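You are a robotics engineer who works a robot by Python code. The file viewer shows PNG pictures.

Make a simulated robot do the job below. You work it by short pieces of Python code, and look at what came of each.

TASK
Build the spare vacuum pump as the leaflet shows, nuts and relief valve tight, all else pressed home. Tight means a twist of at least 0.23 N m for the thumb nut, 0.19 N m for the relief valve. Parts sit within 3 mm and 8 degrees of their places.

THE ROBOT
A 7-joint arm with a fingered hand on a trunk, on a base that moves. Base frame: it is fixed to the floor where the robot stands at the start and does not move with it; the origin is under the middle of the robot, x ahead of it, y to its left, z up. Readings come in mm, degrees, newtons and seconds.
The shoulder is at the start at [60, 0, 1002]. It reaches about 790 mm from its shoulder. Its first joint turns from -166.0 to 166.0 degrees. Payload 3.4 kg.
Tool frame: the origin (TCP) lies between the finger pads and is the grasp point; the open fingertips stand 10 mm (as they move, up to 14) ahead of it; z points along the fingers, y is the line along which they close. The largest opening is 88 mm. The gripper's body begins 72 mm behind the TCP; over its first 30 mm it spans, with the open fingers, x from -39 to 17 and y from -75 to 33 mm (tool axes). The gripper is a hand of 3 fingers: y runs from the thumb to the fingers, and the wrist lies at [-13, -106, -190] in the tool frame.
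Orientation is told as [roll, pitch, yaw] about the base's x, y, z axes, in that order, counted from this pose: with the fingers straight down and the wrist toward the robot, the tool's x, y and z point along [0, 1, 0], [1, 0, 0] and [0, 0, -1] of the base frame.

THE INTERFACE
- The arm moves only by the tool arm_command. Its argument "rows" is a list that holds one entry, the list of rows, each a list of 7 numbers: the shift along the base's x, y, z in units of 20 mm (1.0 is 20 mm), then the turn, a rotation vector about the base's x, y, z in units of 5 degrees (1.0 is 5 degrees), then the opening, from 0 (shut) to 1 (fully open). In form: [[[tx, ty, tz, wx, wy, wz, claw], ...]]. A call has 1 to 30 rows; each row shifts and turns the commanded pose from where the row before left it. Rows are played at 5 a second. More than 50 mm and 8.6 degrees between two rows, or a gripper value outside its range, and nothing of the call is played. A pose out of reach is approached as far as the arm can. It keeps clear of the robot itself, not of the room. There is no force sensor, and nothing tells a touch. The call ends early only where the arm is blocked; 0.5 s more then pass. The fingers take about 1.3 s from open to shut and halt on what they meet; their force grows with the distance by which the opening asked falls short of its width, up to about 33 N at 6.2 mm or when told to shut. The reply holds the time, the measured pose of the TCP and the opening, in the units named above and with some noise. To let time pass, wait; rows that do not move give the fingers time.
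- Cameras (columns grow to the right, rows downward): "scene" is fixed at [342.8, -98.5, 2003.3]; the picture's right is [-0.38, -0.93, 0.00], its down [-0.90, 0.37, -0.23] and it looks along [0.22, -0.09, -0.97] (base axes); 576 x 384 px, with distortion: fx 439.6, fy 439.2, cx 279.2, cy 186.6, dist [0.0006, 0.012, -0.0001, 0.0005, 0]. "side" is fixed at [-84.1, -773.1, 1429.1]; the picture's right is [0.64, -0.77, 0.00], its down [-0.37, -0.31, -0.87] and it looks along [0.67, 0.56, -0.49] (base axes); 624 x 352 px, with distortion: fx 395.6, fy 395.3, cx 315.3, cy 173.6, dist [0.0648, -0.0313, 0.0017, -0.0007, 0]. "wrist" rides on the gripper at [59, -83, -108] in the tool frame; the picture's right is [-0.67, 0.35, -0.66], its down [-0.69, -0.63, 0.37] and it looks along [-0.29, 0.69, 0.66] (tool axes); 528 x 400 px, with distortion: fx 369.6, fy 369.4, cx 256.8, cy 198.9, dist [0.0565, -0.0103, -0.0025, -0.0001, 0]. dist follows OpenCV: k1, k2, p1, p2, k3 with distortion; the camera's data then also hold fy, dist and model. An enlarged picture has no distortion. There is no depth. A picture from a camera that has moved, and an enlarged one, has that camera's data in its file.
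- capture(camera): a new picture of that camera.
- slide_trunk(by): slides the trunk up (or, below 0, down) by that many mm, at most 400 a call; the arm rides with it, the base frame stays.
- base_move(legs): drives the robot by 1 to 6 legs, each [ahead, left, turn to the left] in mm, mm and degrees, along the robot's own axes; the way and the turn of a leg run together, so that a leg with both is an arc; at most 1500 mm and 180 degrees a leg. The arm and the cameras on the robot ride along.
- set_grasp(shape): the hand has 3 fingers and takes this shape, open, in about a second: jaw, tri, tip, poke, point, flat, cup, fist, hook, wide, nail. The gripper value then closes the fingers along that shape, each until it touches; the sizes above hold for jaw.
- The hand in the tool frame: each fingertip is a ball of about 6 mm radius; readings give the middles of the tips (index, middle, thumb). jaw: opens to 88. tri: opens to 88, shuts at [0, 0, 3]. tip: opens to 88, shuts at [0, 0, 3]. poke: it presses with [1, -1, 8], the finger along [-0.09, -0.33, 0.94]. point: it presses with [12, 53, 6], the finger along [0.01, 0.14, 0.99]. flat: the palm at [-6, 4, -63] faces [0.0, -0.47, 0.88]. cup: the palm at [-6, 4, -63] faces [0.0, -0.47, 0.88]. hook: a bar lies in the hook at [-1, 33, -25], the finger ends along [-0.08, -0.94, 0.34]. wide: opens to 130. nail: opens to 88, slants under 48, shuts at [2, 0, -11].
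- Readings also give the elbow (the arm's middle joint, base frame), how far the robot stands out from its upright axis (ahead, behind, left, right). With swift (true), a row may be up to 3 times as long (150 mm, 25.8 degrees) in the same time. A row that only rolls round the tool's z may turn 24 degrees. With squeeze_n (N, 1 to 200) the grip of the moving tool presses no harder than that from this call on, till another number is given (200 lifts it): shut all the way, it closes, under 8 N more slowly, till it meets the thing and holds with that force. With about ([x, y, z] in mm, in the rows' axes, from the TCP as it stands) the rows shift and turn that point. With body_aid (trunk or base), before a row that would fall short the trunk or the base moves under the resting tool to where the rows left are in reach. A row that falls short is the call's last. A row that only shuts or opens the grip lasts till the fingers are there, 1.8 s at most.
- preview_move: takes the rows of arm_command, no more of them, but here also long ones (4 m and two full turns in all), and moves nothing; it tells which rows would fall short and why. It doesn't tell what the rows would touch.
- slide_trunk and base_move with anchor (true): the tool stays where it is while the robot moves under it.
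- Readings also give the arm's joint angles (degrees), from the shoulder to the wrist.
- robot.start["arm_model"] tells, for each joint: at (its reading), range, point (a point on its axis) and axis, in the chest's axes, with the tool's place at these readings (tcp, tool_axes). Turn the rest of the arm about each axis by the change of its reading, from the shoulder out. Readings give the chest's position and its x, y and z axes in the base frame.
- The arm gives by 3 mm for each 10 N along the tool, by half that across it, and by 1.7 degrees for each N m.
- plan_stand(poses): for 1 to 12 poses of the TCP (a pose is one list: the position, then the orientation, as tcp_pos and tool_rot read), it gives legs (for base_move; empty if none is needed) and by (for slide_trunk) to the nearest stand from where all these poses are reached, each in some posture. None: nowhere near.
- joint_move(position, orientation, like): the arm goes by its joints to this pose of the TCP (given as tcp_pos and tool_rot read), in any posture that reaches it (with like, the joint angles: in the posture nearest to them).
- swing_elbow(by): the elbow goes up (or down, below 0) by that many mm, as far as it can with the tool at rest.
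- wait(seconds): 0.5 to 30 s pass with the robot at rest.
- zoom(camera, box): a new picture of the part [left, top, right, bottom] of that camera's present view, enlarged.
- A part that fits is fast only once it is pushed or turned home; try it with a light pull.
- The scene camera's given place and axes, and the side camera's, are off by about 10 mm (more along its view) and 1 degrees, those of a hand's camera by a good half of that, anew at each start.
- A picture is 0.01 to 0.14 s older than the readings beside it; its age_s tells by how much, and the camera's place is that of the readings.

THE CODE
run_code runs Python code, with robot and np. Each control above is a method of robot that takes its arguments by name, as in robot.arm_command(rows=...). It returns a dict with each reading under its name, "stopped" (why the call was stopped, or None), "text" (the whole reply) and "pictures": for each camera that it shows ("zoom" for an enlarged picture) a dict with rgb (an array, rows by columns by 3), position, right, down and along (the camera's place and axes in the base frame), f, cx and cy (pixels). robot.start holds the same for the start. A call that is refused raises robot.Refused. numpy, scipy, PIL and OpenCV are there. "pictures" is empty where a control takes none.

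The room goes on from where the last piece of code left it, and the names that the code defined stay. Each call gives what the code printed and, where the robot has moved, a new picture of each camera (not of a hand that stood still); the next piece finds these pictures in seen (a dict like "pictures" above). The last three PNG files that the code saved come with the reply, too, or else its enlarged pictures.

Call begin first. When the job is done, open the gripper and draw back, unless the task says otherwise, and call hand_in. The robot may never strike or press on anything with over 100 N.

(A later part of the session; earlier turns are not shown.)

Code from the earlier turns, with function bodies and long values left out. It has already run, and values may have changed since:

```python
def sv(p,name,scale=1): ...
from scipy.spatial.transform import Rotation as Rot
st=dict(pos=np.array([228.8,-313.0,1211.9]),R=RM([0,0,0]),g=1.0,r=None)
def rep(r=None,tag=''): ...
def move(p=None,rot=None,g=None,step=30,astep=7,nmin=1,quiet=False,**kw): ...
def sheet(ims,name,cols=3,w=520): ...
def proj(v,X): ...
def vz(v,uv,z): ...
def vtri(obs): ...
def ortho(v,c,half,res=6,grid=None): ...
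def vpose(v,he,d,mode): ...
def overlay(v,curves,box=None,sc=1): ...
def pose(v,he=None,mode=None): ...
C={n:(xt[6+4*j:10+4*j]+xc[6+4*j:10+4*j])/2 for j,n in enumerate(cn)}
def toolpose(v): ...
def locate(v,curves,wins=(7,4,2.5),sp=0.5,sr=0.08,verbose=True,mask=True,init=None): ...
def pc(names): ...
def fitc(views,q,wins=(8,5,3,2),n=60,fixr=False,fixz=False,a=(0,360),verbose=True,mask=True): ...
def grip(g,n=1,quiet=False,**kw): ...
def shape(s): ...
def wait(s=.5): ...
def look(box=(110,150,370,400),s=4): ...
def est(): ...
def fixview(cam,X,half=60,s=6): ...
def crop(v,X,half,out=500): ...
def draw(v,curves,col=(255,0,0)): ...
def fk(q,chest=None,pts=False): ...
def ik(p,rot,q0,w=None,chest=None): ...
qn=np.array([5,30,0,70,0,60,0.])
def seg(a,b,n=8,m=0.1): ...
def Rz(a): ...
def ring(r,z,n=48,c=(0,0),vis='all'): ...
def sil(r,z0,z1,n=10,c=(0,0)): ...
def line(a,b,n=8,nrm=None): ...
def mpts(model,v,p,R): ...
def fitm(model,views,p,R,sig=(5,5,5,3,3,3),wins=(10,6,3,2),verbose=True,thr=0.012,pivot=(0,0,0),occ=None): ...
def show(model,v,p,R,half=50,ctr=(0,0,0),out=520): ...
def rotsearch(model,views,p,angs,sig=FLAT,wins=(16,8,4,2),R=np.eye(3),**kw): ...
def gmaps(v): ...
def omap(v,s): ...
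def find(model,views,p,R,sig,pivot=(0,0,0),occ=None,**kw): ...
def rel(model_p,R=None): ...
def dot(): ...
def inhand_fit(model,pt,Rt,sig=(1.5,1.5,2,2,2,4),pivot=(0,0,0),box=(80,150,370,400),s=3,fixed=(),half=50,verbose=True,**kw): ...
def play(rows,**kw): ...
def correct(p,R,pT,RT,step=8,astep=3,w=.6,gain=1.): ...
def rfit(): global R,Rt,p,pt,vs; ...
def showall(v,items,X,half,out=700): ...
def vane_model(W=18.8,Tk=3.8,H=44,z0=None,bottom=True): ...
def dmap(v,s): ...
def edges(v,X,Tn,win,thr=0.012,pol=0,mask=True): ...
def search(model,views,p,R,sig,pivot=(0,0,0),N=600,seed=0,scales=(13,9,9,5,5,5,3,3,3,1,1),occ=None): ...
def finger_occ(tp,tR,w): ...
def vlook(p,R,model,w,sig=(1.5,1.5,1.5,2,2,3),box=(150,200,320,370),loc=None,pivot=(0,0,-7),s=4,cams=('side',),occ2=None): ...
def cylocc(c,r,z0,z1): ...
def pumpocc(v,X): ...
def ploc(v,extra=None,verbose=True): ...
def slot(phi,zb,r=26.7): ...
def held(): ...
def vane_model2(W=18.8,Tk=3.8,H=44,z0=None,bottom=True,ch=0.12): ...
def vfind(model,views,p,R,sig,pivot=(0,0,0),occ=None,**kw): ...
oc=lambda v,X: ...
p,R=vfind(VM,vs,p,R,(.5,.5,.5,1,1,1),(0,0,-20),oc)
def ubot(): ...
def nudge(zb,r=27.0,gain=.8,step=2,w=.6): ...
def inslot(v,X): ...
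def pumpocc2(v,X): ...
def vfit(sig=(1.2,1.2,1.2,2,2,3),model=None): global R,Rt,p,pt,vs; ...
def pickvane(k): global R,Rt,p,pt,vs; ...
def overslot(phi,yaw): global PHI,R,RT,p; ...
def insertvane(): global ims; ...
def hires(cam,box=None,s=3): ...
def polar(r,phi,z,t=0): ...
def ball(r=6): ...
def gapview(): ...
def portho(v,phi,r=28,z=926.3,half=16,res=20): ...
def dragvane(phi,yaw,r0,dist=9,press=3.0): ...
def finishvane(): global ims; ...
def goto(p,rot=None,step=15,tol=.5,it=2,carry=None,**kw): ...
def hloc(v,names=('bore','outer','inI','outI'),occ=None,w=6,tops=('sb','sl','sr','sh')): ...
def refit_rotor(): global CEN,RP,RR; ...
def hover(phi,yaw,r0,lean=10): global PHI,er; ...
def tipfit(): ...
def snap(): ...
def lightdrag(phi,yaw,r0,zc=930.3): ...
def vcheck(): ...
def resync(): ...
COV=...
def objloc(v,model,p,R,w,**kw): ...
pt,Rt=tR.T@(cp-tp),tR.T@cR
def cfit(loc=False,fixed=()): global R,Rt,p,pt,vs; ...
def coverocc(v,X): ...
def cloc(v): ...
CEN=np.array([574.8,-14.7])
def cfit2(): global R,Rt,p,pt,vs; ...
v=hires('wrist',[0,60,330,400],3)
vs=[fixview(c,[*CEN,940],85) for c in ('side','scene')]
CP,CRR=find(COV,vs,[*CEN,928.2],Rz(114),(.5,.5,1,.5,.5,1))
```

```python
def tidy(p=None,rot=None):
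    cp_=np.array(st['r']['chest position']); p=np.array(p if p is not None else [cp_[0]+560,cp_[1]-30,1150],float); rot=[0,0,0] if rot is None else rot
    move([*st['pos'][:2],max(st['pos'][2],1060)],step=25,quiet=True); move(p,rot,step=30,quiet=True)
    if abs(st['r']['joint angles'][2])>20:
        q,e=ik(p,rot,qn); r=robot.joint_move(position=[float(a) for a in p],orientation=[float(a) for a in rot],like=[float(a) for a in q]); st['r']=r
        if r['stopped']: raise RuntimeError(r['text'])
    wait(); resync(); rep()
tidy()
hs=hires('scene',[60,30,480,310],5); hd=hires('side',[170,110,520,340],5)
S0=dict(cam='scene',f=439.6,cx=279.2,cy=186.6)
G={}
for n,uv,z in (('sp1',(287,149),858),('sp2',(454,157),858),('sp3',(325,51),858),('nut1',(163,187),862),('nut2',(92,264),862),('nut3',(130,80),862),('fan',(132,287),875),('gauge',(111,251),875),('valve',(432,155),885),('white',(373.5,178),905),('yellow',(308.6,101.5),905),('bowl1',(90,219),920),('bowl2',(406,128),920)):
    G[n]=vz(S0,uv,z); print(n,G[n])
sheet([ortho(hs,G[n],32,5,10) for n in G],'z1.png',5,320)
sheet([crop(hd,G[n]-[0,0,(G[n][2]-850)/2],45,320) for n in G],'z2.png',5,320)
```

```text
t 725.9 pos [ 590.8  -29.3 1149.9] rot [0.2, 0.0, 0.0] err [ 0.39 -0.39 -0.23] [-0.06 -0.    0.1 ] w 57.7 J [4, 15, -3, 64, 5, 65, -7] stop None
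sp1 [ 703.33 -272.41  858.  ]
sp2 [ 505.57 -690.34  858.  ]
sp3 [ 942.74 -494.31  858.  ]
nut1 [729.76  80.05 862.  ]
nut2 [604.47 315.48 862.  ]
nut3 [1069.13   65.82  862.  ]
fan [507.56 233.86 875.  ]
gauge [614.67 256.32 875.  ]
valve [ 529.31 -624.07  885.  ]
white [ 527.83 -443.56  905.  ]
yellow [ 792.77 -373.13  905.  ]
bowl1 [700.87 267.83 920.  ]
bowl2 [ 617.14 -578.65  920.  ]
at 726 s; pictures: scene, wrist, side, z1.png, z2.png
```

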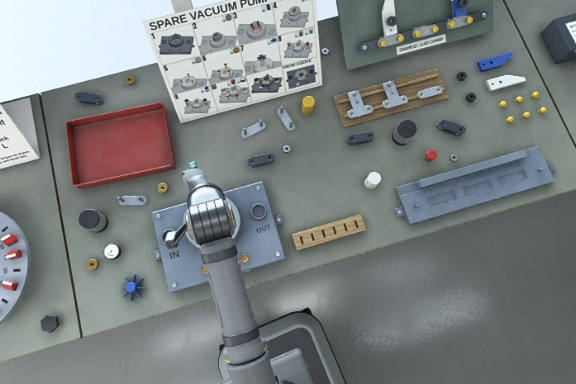

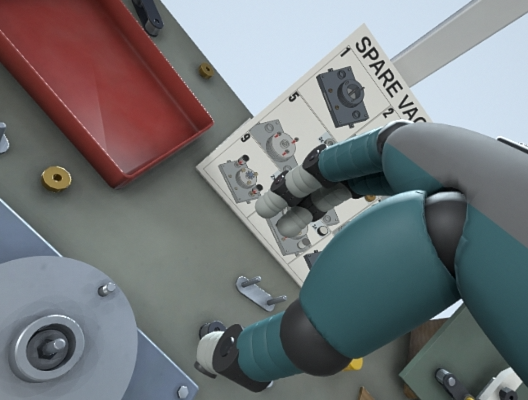

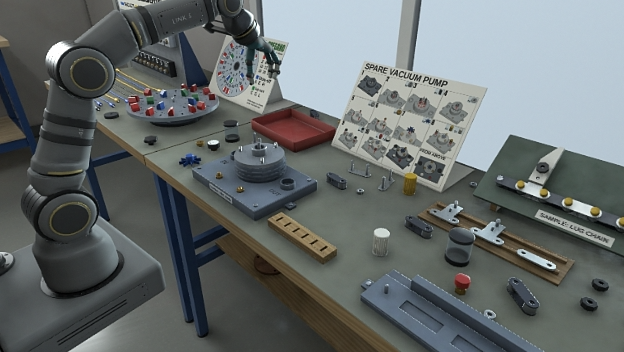

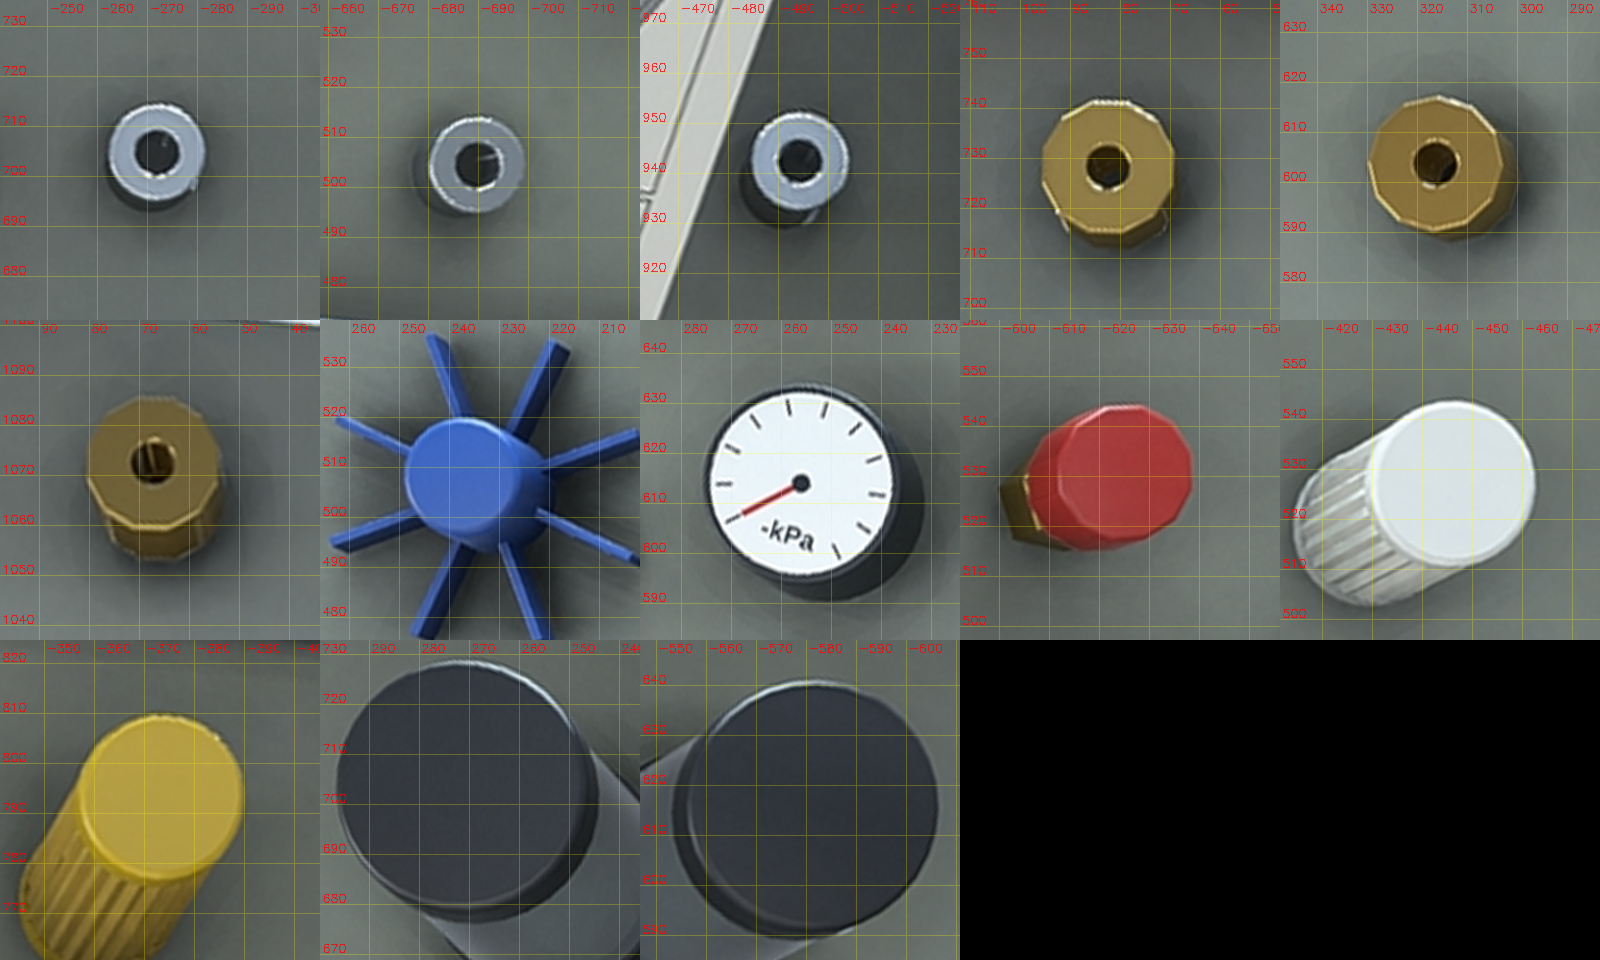

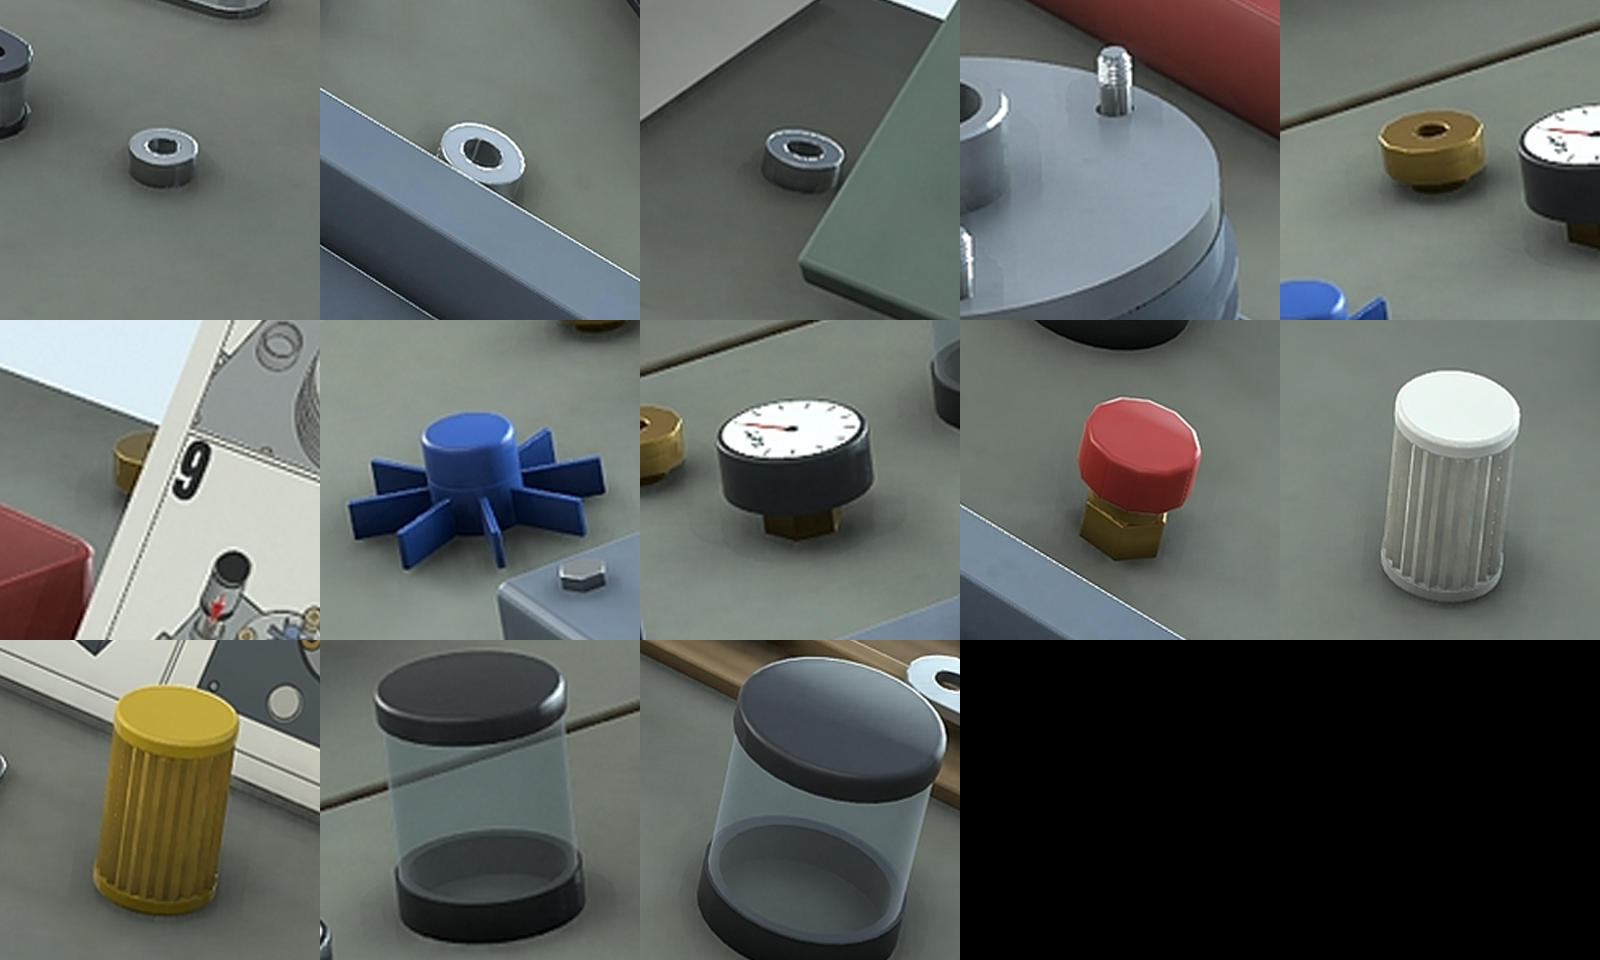

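```python
def base(dx,dy,turn=0):
    r=robot.base_move(legs=[[float(dx),float(dy),float(turn)]]); st['r']=r
    if r['stopped']: print(r['text'])
    wait(); resync(); print('chest',st['r']['chest position'],st['r']['robot x, y, heading'],'tcp',st['pos'])
base(0,-200)
SP=[ring(9.35,7.85,48),ring(4.6,8,24),ring(9.4,0.1,48,vis='front'),sil(9.5,0,8,4)]
RND=(2,2,.3,.01,.01,.01)
grip(.38)
move([704.7,-271.8,960],[0,0,-15],step=25); move([704.7,-271.8,885],step=15); wait()
v=look((120,220,300,400),5); d=fixview('side',[704.7,-271.8,855],30)
a=fitc([v,d,hs],[704.7,-271.8,858,9.4],wins=(6,3,2),mask=False); b=fitc([v,d,hs],[a[0],a[1],858,4.6],wins=(4,2),mask=False)
p,R=find(SP,[v,d],[704.7,-271.8,850.2],np.eye(3),RND)
sheet([show(SP,k,p,R,25,(0,0,4),600) for k in (v,d)],'z1.png',2,600)
```

```text
chest [29.9, -196.6, 1003.0] [31.4, -196.2, 0.2] tcp [ 590.91 -227.   1149.6 ]
grip 0.38 w 33.2 [[6.7, 22.3, 3.6], [-7.2, 21.7, 3.2], [-0.4, -22.6, 1.8]]
 t 732.0 pos [ 706.3 -270.2  961.3] rot [-0.1, 0.0, -14.7] err [1.6 1.6 1.3] [-0.1   0.03  0.3 ] w 33.7 J [2, 43, -8, 57, 0, 43, 8] stop None
 t 733.6 pos [ 705.2 -272.9  884.3] rot [-0.1, -0.1, -14.7] err [ 0.5 -1.1 -0.7] [-0.12 -0.07  0.3 ] w 33.7 J [2, 47, -8, 65, 0, 32, 8] stop None
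circle [ 704.73 -272.07  857.81    9.54] inl 167 / 171
circle [ 704.69 -272.02  857.92    4.57] inl 143 / 170
fit [ 704.71 -271.99  849.79] rpy [-0. -0. -0.] inl [(34, 62), (63, 96)]
at 734 s; pictures: scene, wrist, side, z1.png
```

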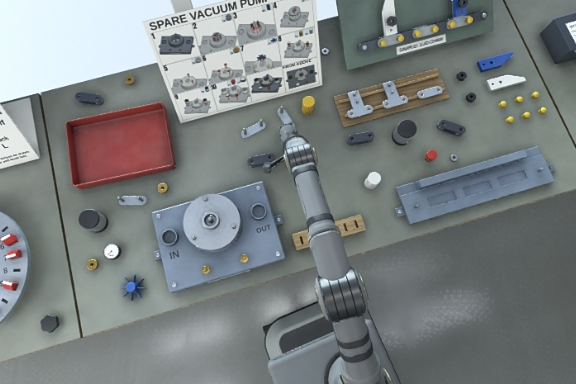

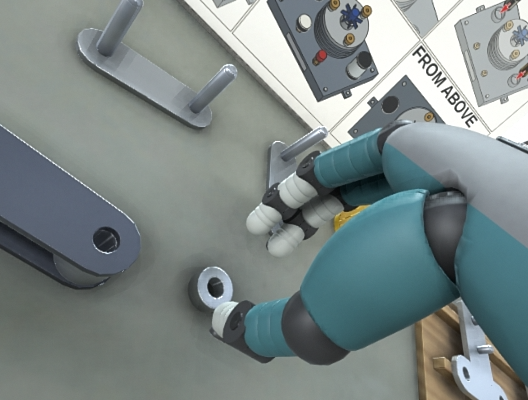

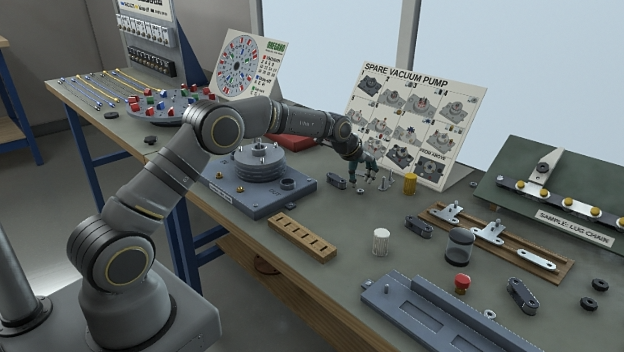

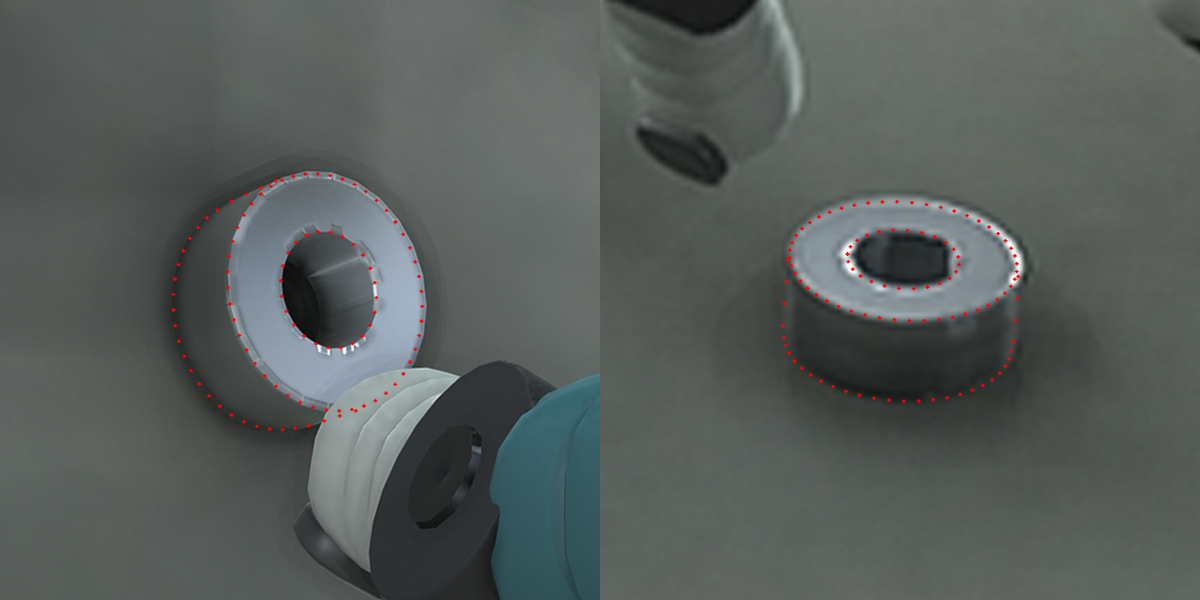

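```python
def sfit(model,pt0,Rt0,w,sig=(1.5,1.5,1.5,5,5,.01),pivot=(0,0,4),cams=('side',),loc=None,box=(190,215,300,340),occ2=None,s=6,half=30):
    global pt,Rt,p,R,vs
    v=look(box,s)
    if loc: loc(v)
    tp,tR=toolpose(v); p,R=tp+tR@pt0,tR@Rt0; o1=finger_occ(tp,tR,w); occ=o1 if occ2 is None else (lambda v,X:o1(v,X)|occ2(v,X))
    vs=[v]+[fixview(c,p+R@np.array(pivot,float),half) for c in cams]
    p,R=vfind(model,vs,p,R,sig,pivot,occ); pt,Rt=tR.T@(p-tp),tR.T@R
    print('   in tool',pt,'axis',Rt[:,2],'tool',tp,'w',st['r']['grip_width'],st['r']['fingertips'],'dz',round(tp[2]-st['pos'][2],1))
def pickflat(X,ztcp=859.5,f=4,yoff=.8):
    y=st['R'][:,1]; goto([*(X[:2]-yoff*y[:2]),ztcp+7],step=8,it=2,tol=.6)
    a,_=est(); move(st['pos']+[0,0,ztcp-a[2]],step=2,quiet=True); wait(); rep()
    grip(0,squeeze_n=f); wait(.7)
pickflat(p); 
tp,tR=est(); sfit(SP,tR.T@(p-tp),tR.T,14); ims=[show(SP,k,p,R,25,(0,0,4),500) for k in vs]
move(st['pos']+[0,0,24],step=4,quiet=True); wait(); sfit(SP,pt,Rt,14); ims+=[show(SP,k,p,R,25,(0,0,4),500) for k in vs]
sheet(ims,'z1.png',2,560)
```

```text
goto [ 703.93 -271.79  866.5 ] at [ 704.61 -271.96  866.91] [ -0.09  -0.1  -14.79] cmd [ 702.5  -272.4   867.28] w 33.7 J [2, 47, -8, 67, 0, 29, 9]
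 t 739.5 pos [ 703.7 -273.2  859.8] rot [-0.1, -0.1, -14.7] err [ 1.2  -0.8  -0.07] [-0.12 -0.07  0.3 ] w 34.0 J [2, 48, -8, 68, 1, 28, 9] stop None
grip 0 w 15.7 [[7.2, 12.8, 3.2], [-7.4, 11.0, 2.9], [0.2, -15.7, 3.2]]
fit [ 702.18 -269.12  849.89] rpy [-0.75 -1.02 -0.  ] inl [(35, 56), (36, 53)]
   in tool [ 3.14 -0.82 10.4 ] axis [ 0.01 -0.02 -1.  ] tool [ 702.18 -272.35  860.28] w 9.7 [[6.2, 11.7, 3.1], [-7.5, 7.0, 3.6], [-0.2, -14.0, 3.0]] dz 0.4
fit [ 702.07 -267.62  871.45] rpy [-1.57  1.62 -0.04] inl [(38, 62), (43, 58)]
   in tool [ 3.71 -0.89 10.96] axis [ 0.03  0.02 -1.  ] tool [ 701.97 -271.42  882.41] w 9.1 [[8.2, 11.7, 3.5], [-7.5, 7.0, 3.6], [-0.2, -14.0, 3.0]] dz -1.5
at 743 s; pictures: scene, wrist, side, z1.png
```

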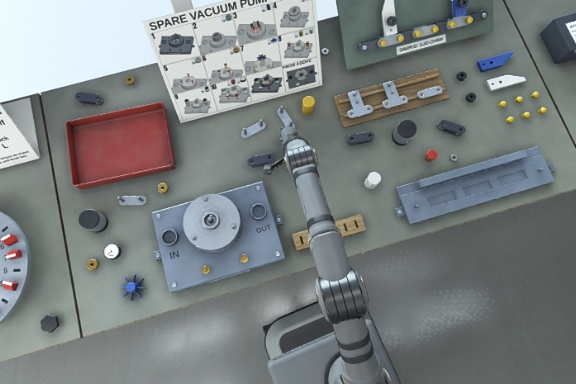

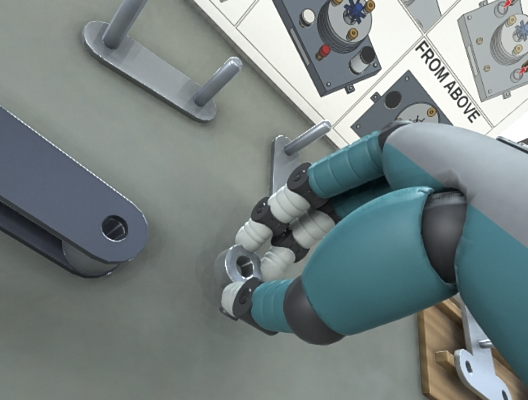

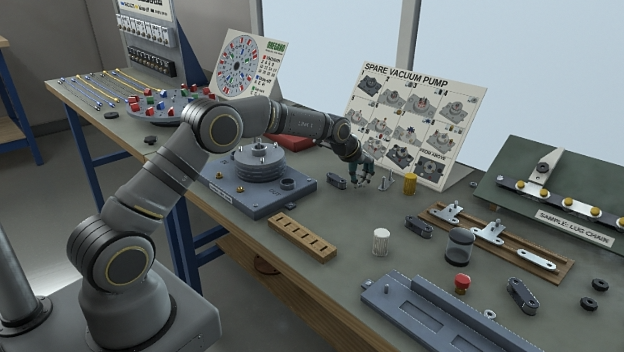

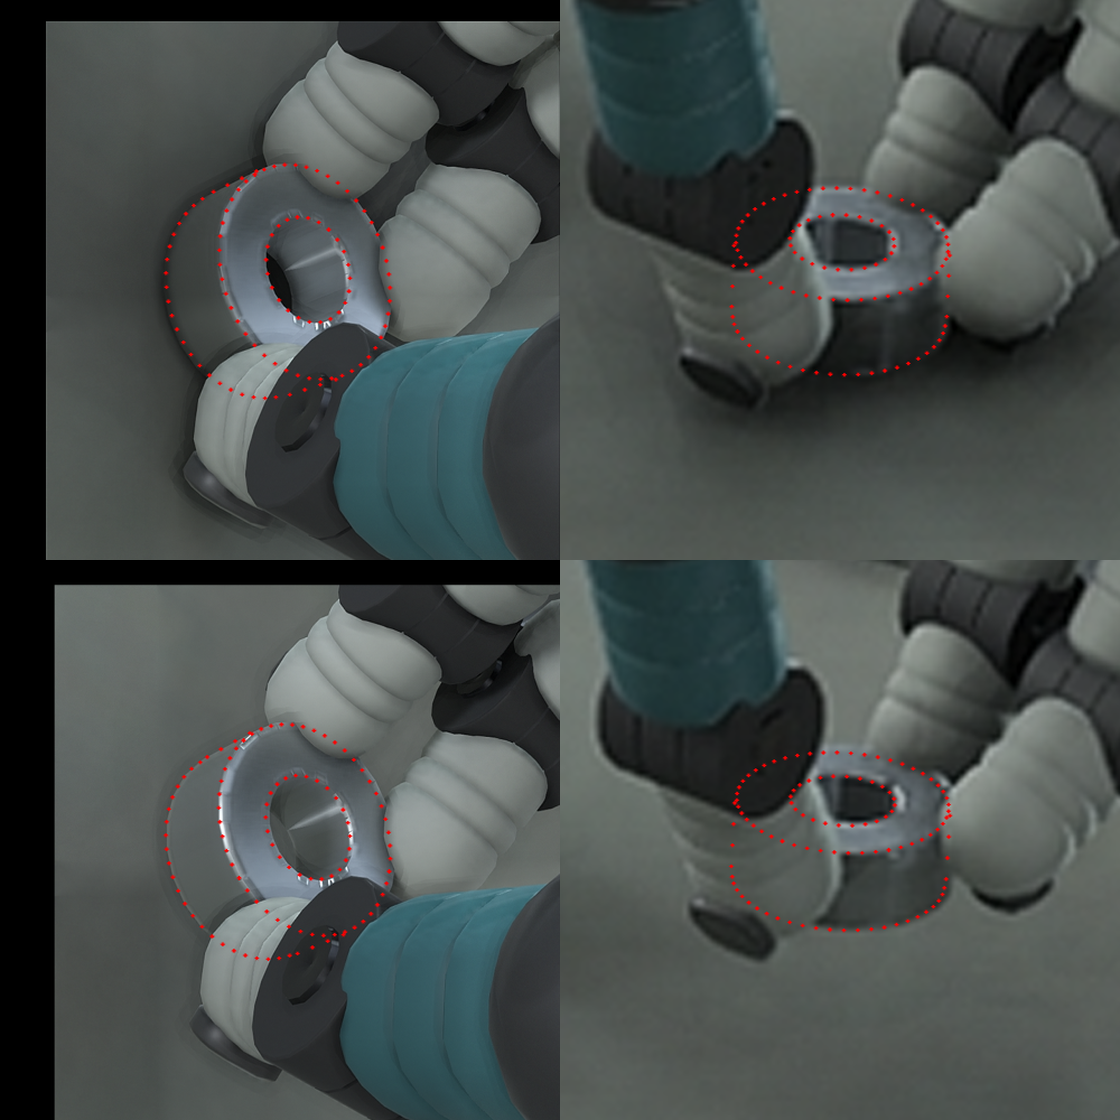

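```python
CO=[cylocc(CP[:2],21.3,938.3,958.3),cylocc(CEN,5,958,972)]
extra_occ=[]
def covocc(v,X): return np.any([o(v,X) for o in CO+extra_occ],0)
def cvloc(v,w=14,verbose=True,tops=('sb','sl','sr','sh')):
    X,Tn=mpts(COV[:1]+COV[2:5],v,CP,CRR); X=CP+X@CRR.T; Tn=Tn@CRR.T
    cs=pc(tops); X=np.concatenate([X]+[c[0] for c in cs]); Tn=np.concatenate([Tn]+[c[1] for c in cs])
    tp,tR=toolpose(v); hp=tp+tR@pt
    k=~(finger_occ(tp,tR,w)(v,X)|(covocc(v,X)&(X[:,2]<956))|cylocc(hp[:2],w-3,hp[2],hp[2]+10)(v,X))
    return locate(v,[(X[k],Tn[k])],wins=(10,6,3,2),verbose=verbose)
STUD={n:C[n][:2].copy() for n in ('sb','sl','sr')}
def upright(R):
    z=R[:,2]; w=np.cross(z,[0,0,1.]); return Rot.from_rotvec(w).as_matrix()@R
def pfit(model,w,pivot=(0,0,4),sig=(1,1,1,3,3,.01),cams=('side',),**kw):
    sfit(model,pt,Rt,w,sig=sig,pivot=pivot,cams=cams,loc=lambda v:cvloc(v,w),box=(60,170,330,400),s=4,**kw)
    print('   off target',p[:2]-TGT,'z',round(p[2],1),'axis',R[:,2])
TGT=STUD['sr']
move([*st['pos'][:2],985],step=25,quiet=True); move([*TGT,985],[0,0,-25],step=25,quiet=True); wait()
p,R=held(); correct(p,R,[*TGT,959],upright(R)); pfit(SP,14,sig=(1.5,1.5,1.5,5,5,.01))
sheet([show(SP,k,p,R,30,(0,0,0),600) for k in vs],'z1.png',2,600)
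```

```text
locate [-0.36 -0.1  -0.12  0.03 -0.01 -0.01] inl 51 / 67
fit [541.14 -60.77 960.3 ] rpy [  3.11   1.14 -10.11] inl [(46, 66), (55, 72)]
   in tool [ 4.63 -1.75  9.86] axis [-0.01  0.05 -1.  ] tool [540.48 -65.92 970.03] w 8.3 [[8.2, 11.7, 3.5], [-6.8, 7.3, 3.1], [-0.2, -14.0, 3.0]] dz -0.1
   off target [0.5  0.96] z 960.3 axis [ 0.01 -0.06  1.  ]
at 750 s; pictures: scene, wrist, side, z1.png
```

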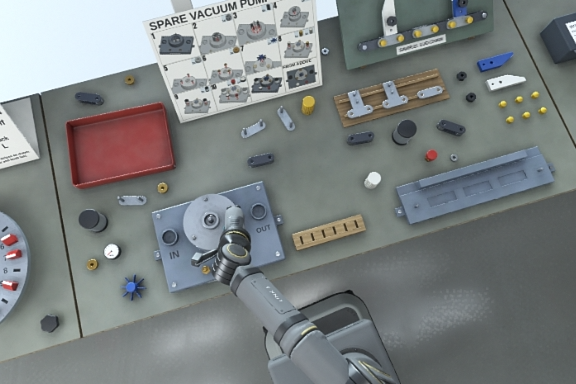

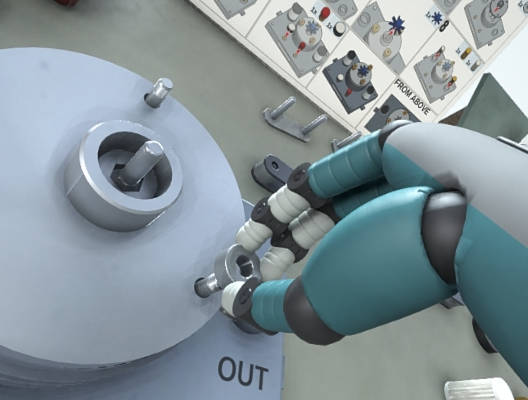

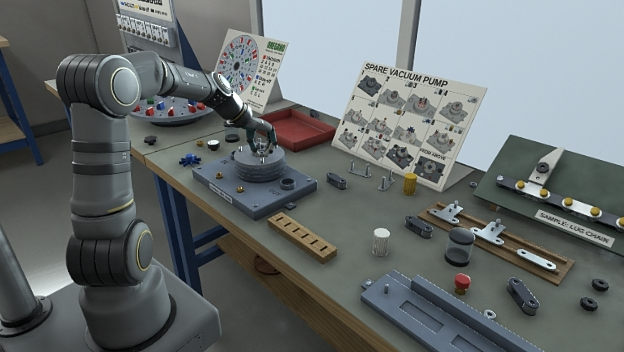

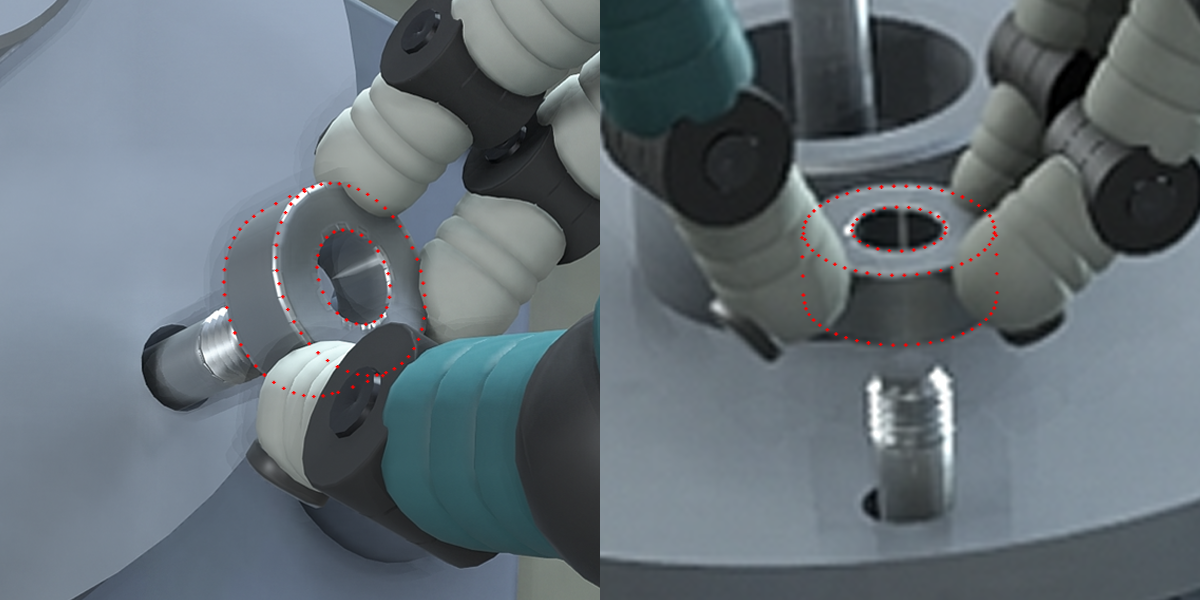

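```python
def tonudge(z,gain=.8,step=2,w=.6):
    move(st['pos']+np.r_[gain*(TGT-p[:2]),z-p[2]],step=step,quiet=True); wait(w)
def align(model,w,z,tol=.45,n=3,**kw):
    correct(p,R,[*TGT,z],upright(R),step=4); pfit(model,w,**kw)
    for i in range(n):
        if np.linalg.norm(p[:2]-TGT)<tol: break
        tonudge(z,.7); pfit(model,w,**kw)
align(SP,14,956)
tonudge(949.5,.5); pfit(SP,14)
sheet([show(SP,k,p,R,30,(0,0,0),600) for k in vs],'z1.png',2,600)
```

```text
locate [-0.27 -0.8  -0.37  0.06  0.03 -0.04] inl 49 / 62
fit [541.1  -62.01 955.65] rpy [  0.32  -0.13 -10.23] inl [(45, 58), (54, 70)]
   in tool [ 4.66 -1.83  9.85] axis [-0.02  0.05 -1.  ] tool [540.34 -66.66 965.65] w 8.3 [[8.2, 11.7, 3.5], [-6.8, 7.3, 3.1], [-0.2, -14.0, 3.0]] dz -0.5
   off target [ 0.46 -0.28] z 955.7 axis [-0.   -0.01  1.  ]
locate [ 0.11 -0.17 -0.46  0.03 -0.02 -0.  ] inl 48 / 60
fit [541.03 -61.37 955.35] rpy [  0.07  -1.01 -10.1 ] inl [(40, 61), (55, 71)]
   in tool [ 4.63 -1.63  9.83] axis [-0.02  0.04 -1.  ] tool [540.13 -65.92 965.31] w 8.3 [[8.2, 11.7, 3.5], [-6.8, 7.3, 3.1], [-0.2, -14.0, 3.0]] dz -1.1
   off target [0.39 0.36] z 955.4 axis [-0.02  0.    1.  ]
locate [ 0.08 -0.17  0.48  0.02 -0.04 -0.01] inl 49 / 62
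fit [540.02 -62.09 956.71] rpy [  0.32  -0.69 -10.19] inl [(34, 56), (56, 67)]
   in tool [ 4.38 -2.06  9.65] axis [-0.02  0.04 -1.  ] tool [539.61 -66.58 966.52] w 8.3 [[8.2, 11.7, 3.5], [-6.8, 7.3, 3.1], [-0.2, -14.0, 3.0]] dz -0.6
   off target [-0.62 -0.36] z 956.7 axis [-0.01 -0.    1.  ]
locate [-0.66 -0.58 -0.07  0.06 -0.   -0.04] inl 45 / 58
fit [539.74 -61.31 955.45] rpy [ -0.33  -0.72 -10.18] inl [(33, 60), (56, 69)]
   in tool [ 4.36 -2.08  9.67] axis [-0.01  0.04 -1.  ] tool [539.36 -65.79 965.28] w 8.3 [[8.2, 11.7, 3.5], [-6.8, 7.3, 3.1], [-0.2, -14.0, 3.0]] dz -1.1
   off target [-0.9   0.42] z 955.4 axis [-0.01  0.01  1.  ]
locate [-0.78 -0.53 -0.59  0.06  0.05 -0.04] inl 39 / 51
fit [541.01 -61.91 949.03] rpy [  0.3   -0.07 -10.26] inl [(42, 63), (56, 69)]
   in tool [ 4.63 -1.78  9.95] axis [-0.02  0.05 -1.  ] tool [540.23 -66.51 959.13] w 8.3 [[8.2, 11.7, 3.5], [-6.8, 7.3, 3.1], [-0.2, -14.0, 3.0]] dz -1.3
   off target [ 0.37 -0.18] z 949.0 axis [-0.   -0.01  1.  ]
at 756 s; pictures: scene, wrist, side, z1.png
```

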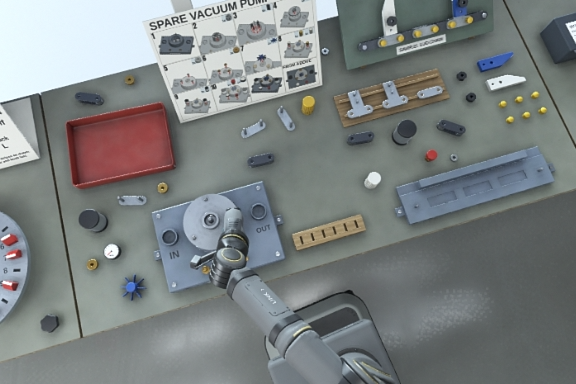

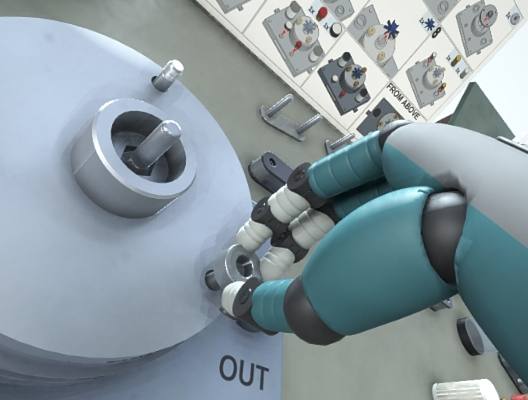

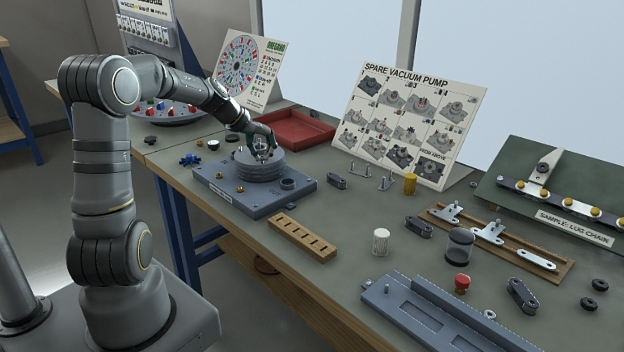

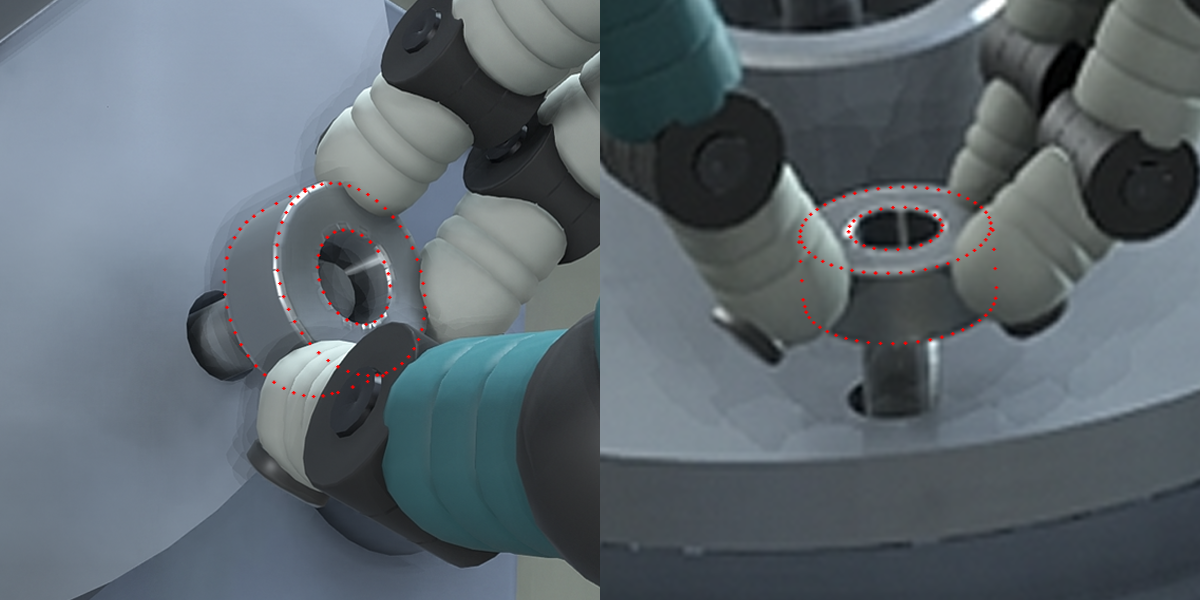

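```python
def lowerrelease(model,w,z,g,push=1.0):
    global ims
    tonudge(z+3,.5); tonudge(z+3-(3+push)+(p[2]-z-3),0); pfit(model,w)
    grip(g); wait(.5); move(st['pos']+[0,0,35],step=8,quiet=True); wait()
    v=look((60,170,330,400),4); d=fixview('side',[*TGT,z+4],30); cvloc(v,w)
    pp,RR_=vfind(model,[v,d],[*TGT,z],R,(.7,.7,1.5,2,2,.01),(0,0,4),finger_occ(*toolpose(v),20))
    ims=[show(model,k,pp,RR_,30,(0,0,4),600) for k in (v,d)]; sheet(ims,'z1.png',2,600)
lowerrelease(SP,14,938.3,.36)
```

```text
locate [ 0.09 -0.24 -0.24  0.05  0.02 -0.  ] inl 39 / 42
fit [541.09 -61.61 938.7 ] rpy [ -0.68   0.12 -10.22] inl [(40, 55), (40, 64)]
   in tool [ 4.25 -1.75 10.33] axis [-0.    0.05 -1.  ] tool [540.43 -65.85 949.16] w 7.4 [[7.3, 10.8, 3.0], [-6.8, 7.3, 3.1], [-0.2, -14.0, 3.0]] dz 0.5
   off target [0.45 0.12] z 938.7 axis [0.   0.01 1.  ]
grip 0.36 w 32.1 [[8.1, 21.7, 4.6], [-7.0, 22.1, 3.2], [-0.9, -24.0, 2.9]]
locate [-0.56 -0.29  0.27  0.02  0.01  0.01] inl 66 / 82
fit [541.45 -61.84 938.14] rpy [  1.64  -1.8  -10.26] inl [(49, 65), (72, 86)]
at 764 s; pictures: scene, wrist, side, z1.png
```

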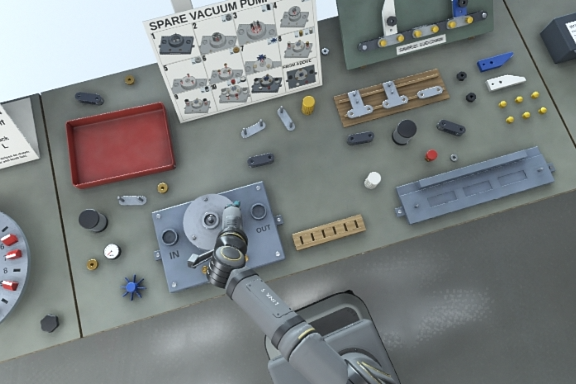

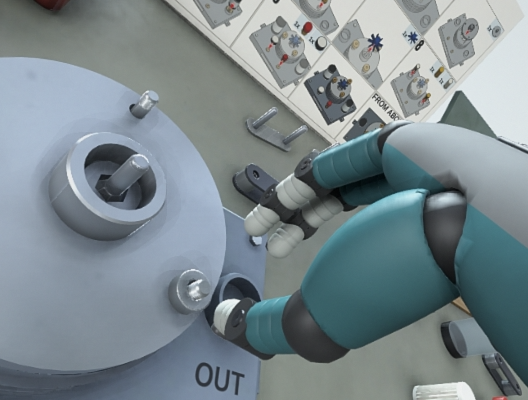

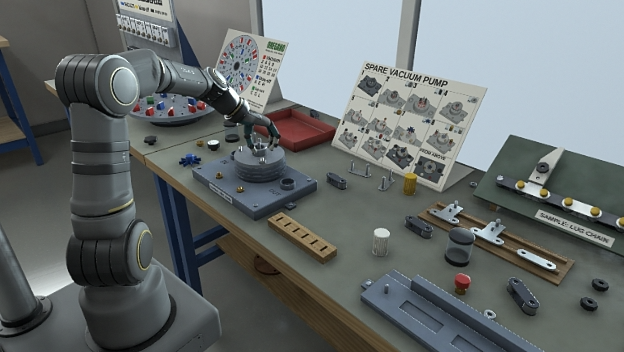

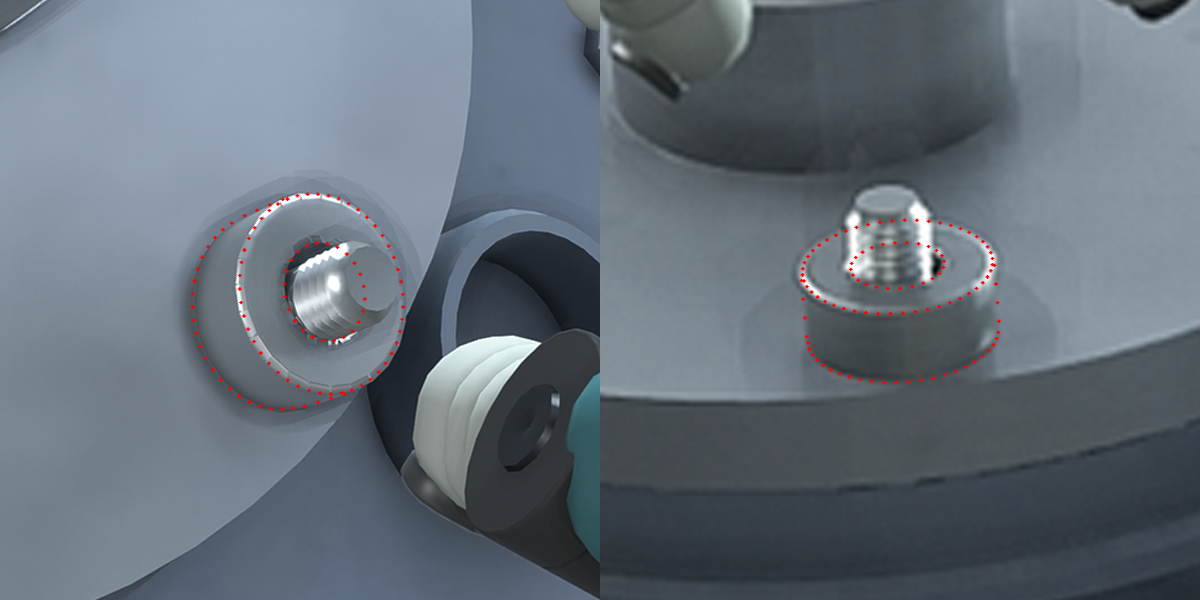

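```python
print(vtri([(hd,proj(hd,np.array([504.3,-689.6,858.]))),(hs,proj(hs,np.array([504.3,-689.6,858.])))]))
hs2=hires('scene',[270,0,480,220],4); hd2=hires('side',[380,60,624,352],3)
sheet([ortho(hs2,[520,-650,885],120,3.2,20),ortho(hs2,[920,-480,852],160,2.4,20)],'z1.png',2,768)
sv(hd2,'z2.png'); sv(hs2,'z3.png')
```

```text
(array([ 504.28, -689.65,  857.99]), [0.01, 0.01])
at 764 s; pictures: z1.png, z2.png, z3.png
```

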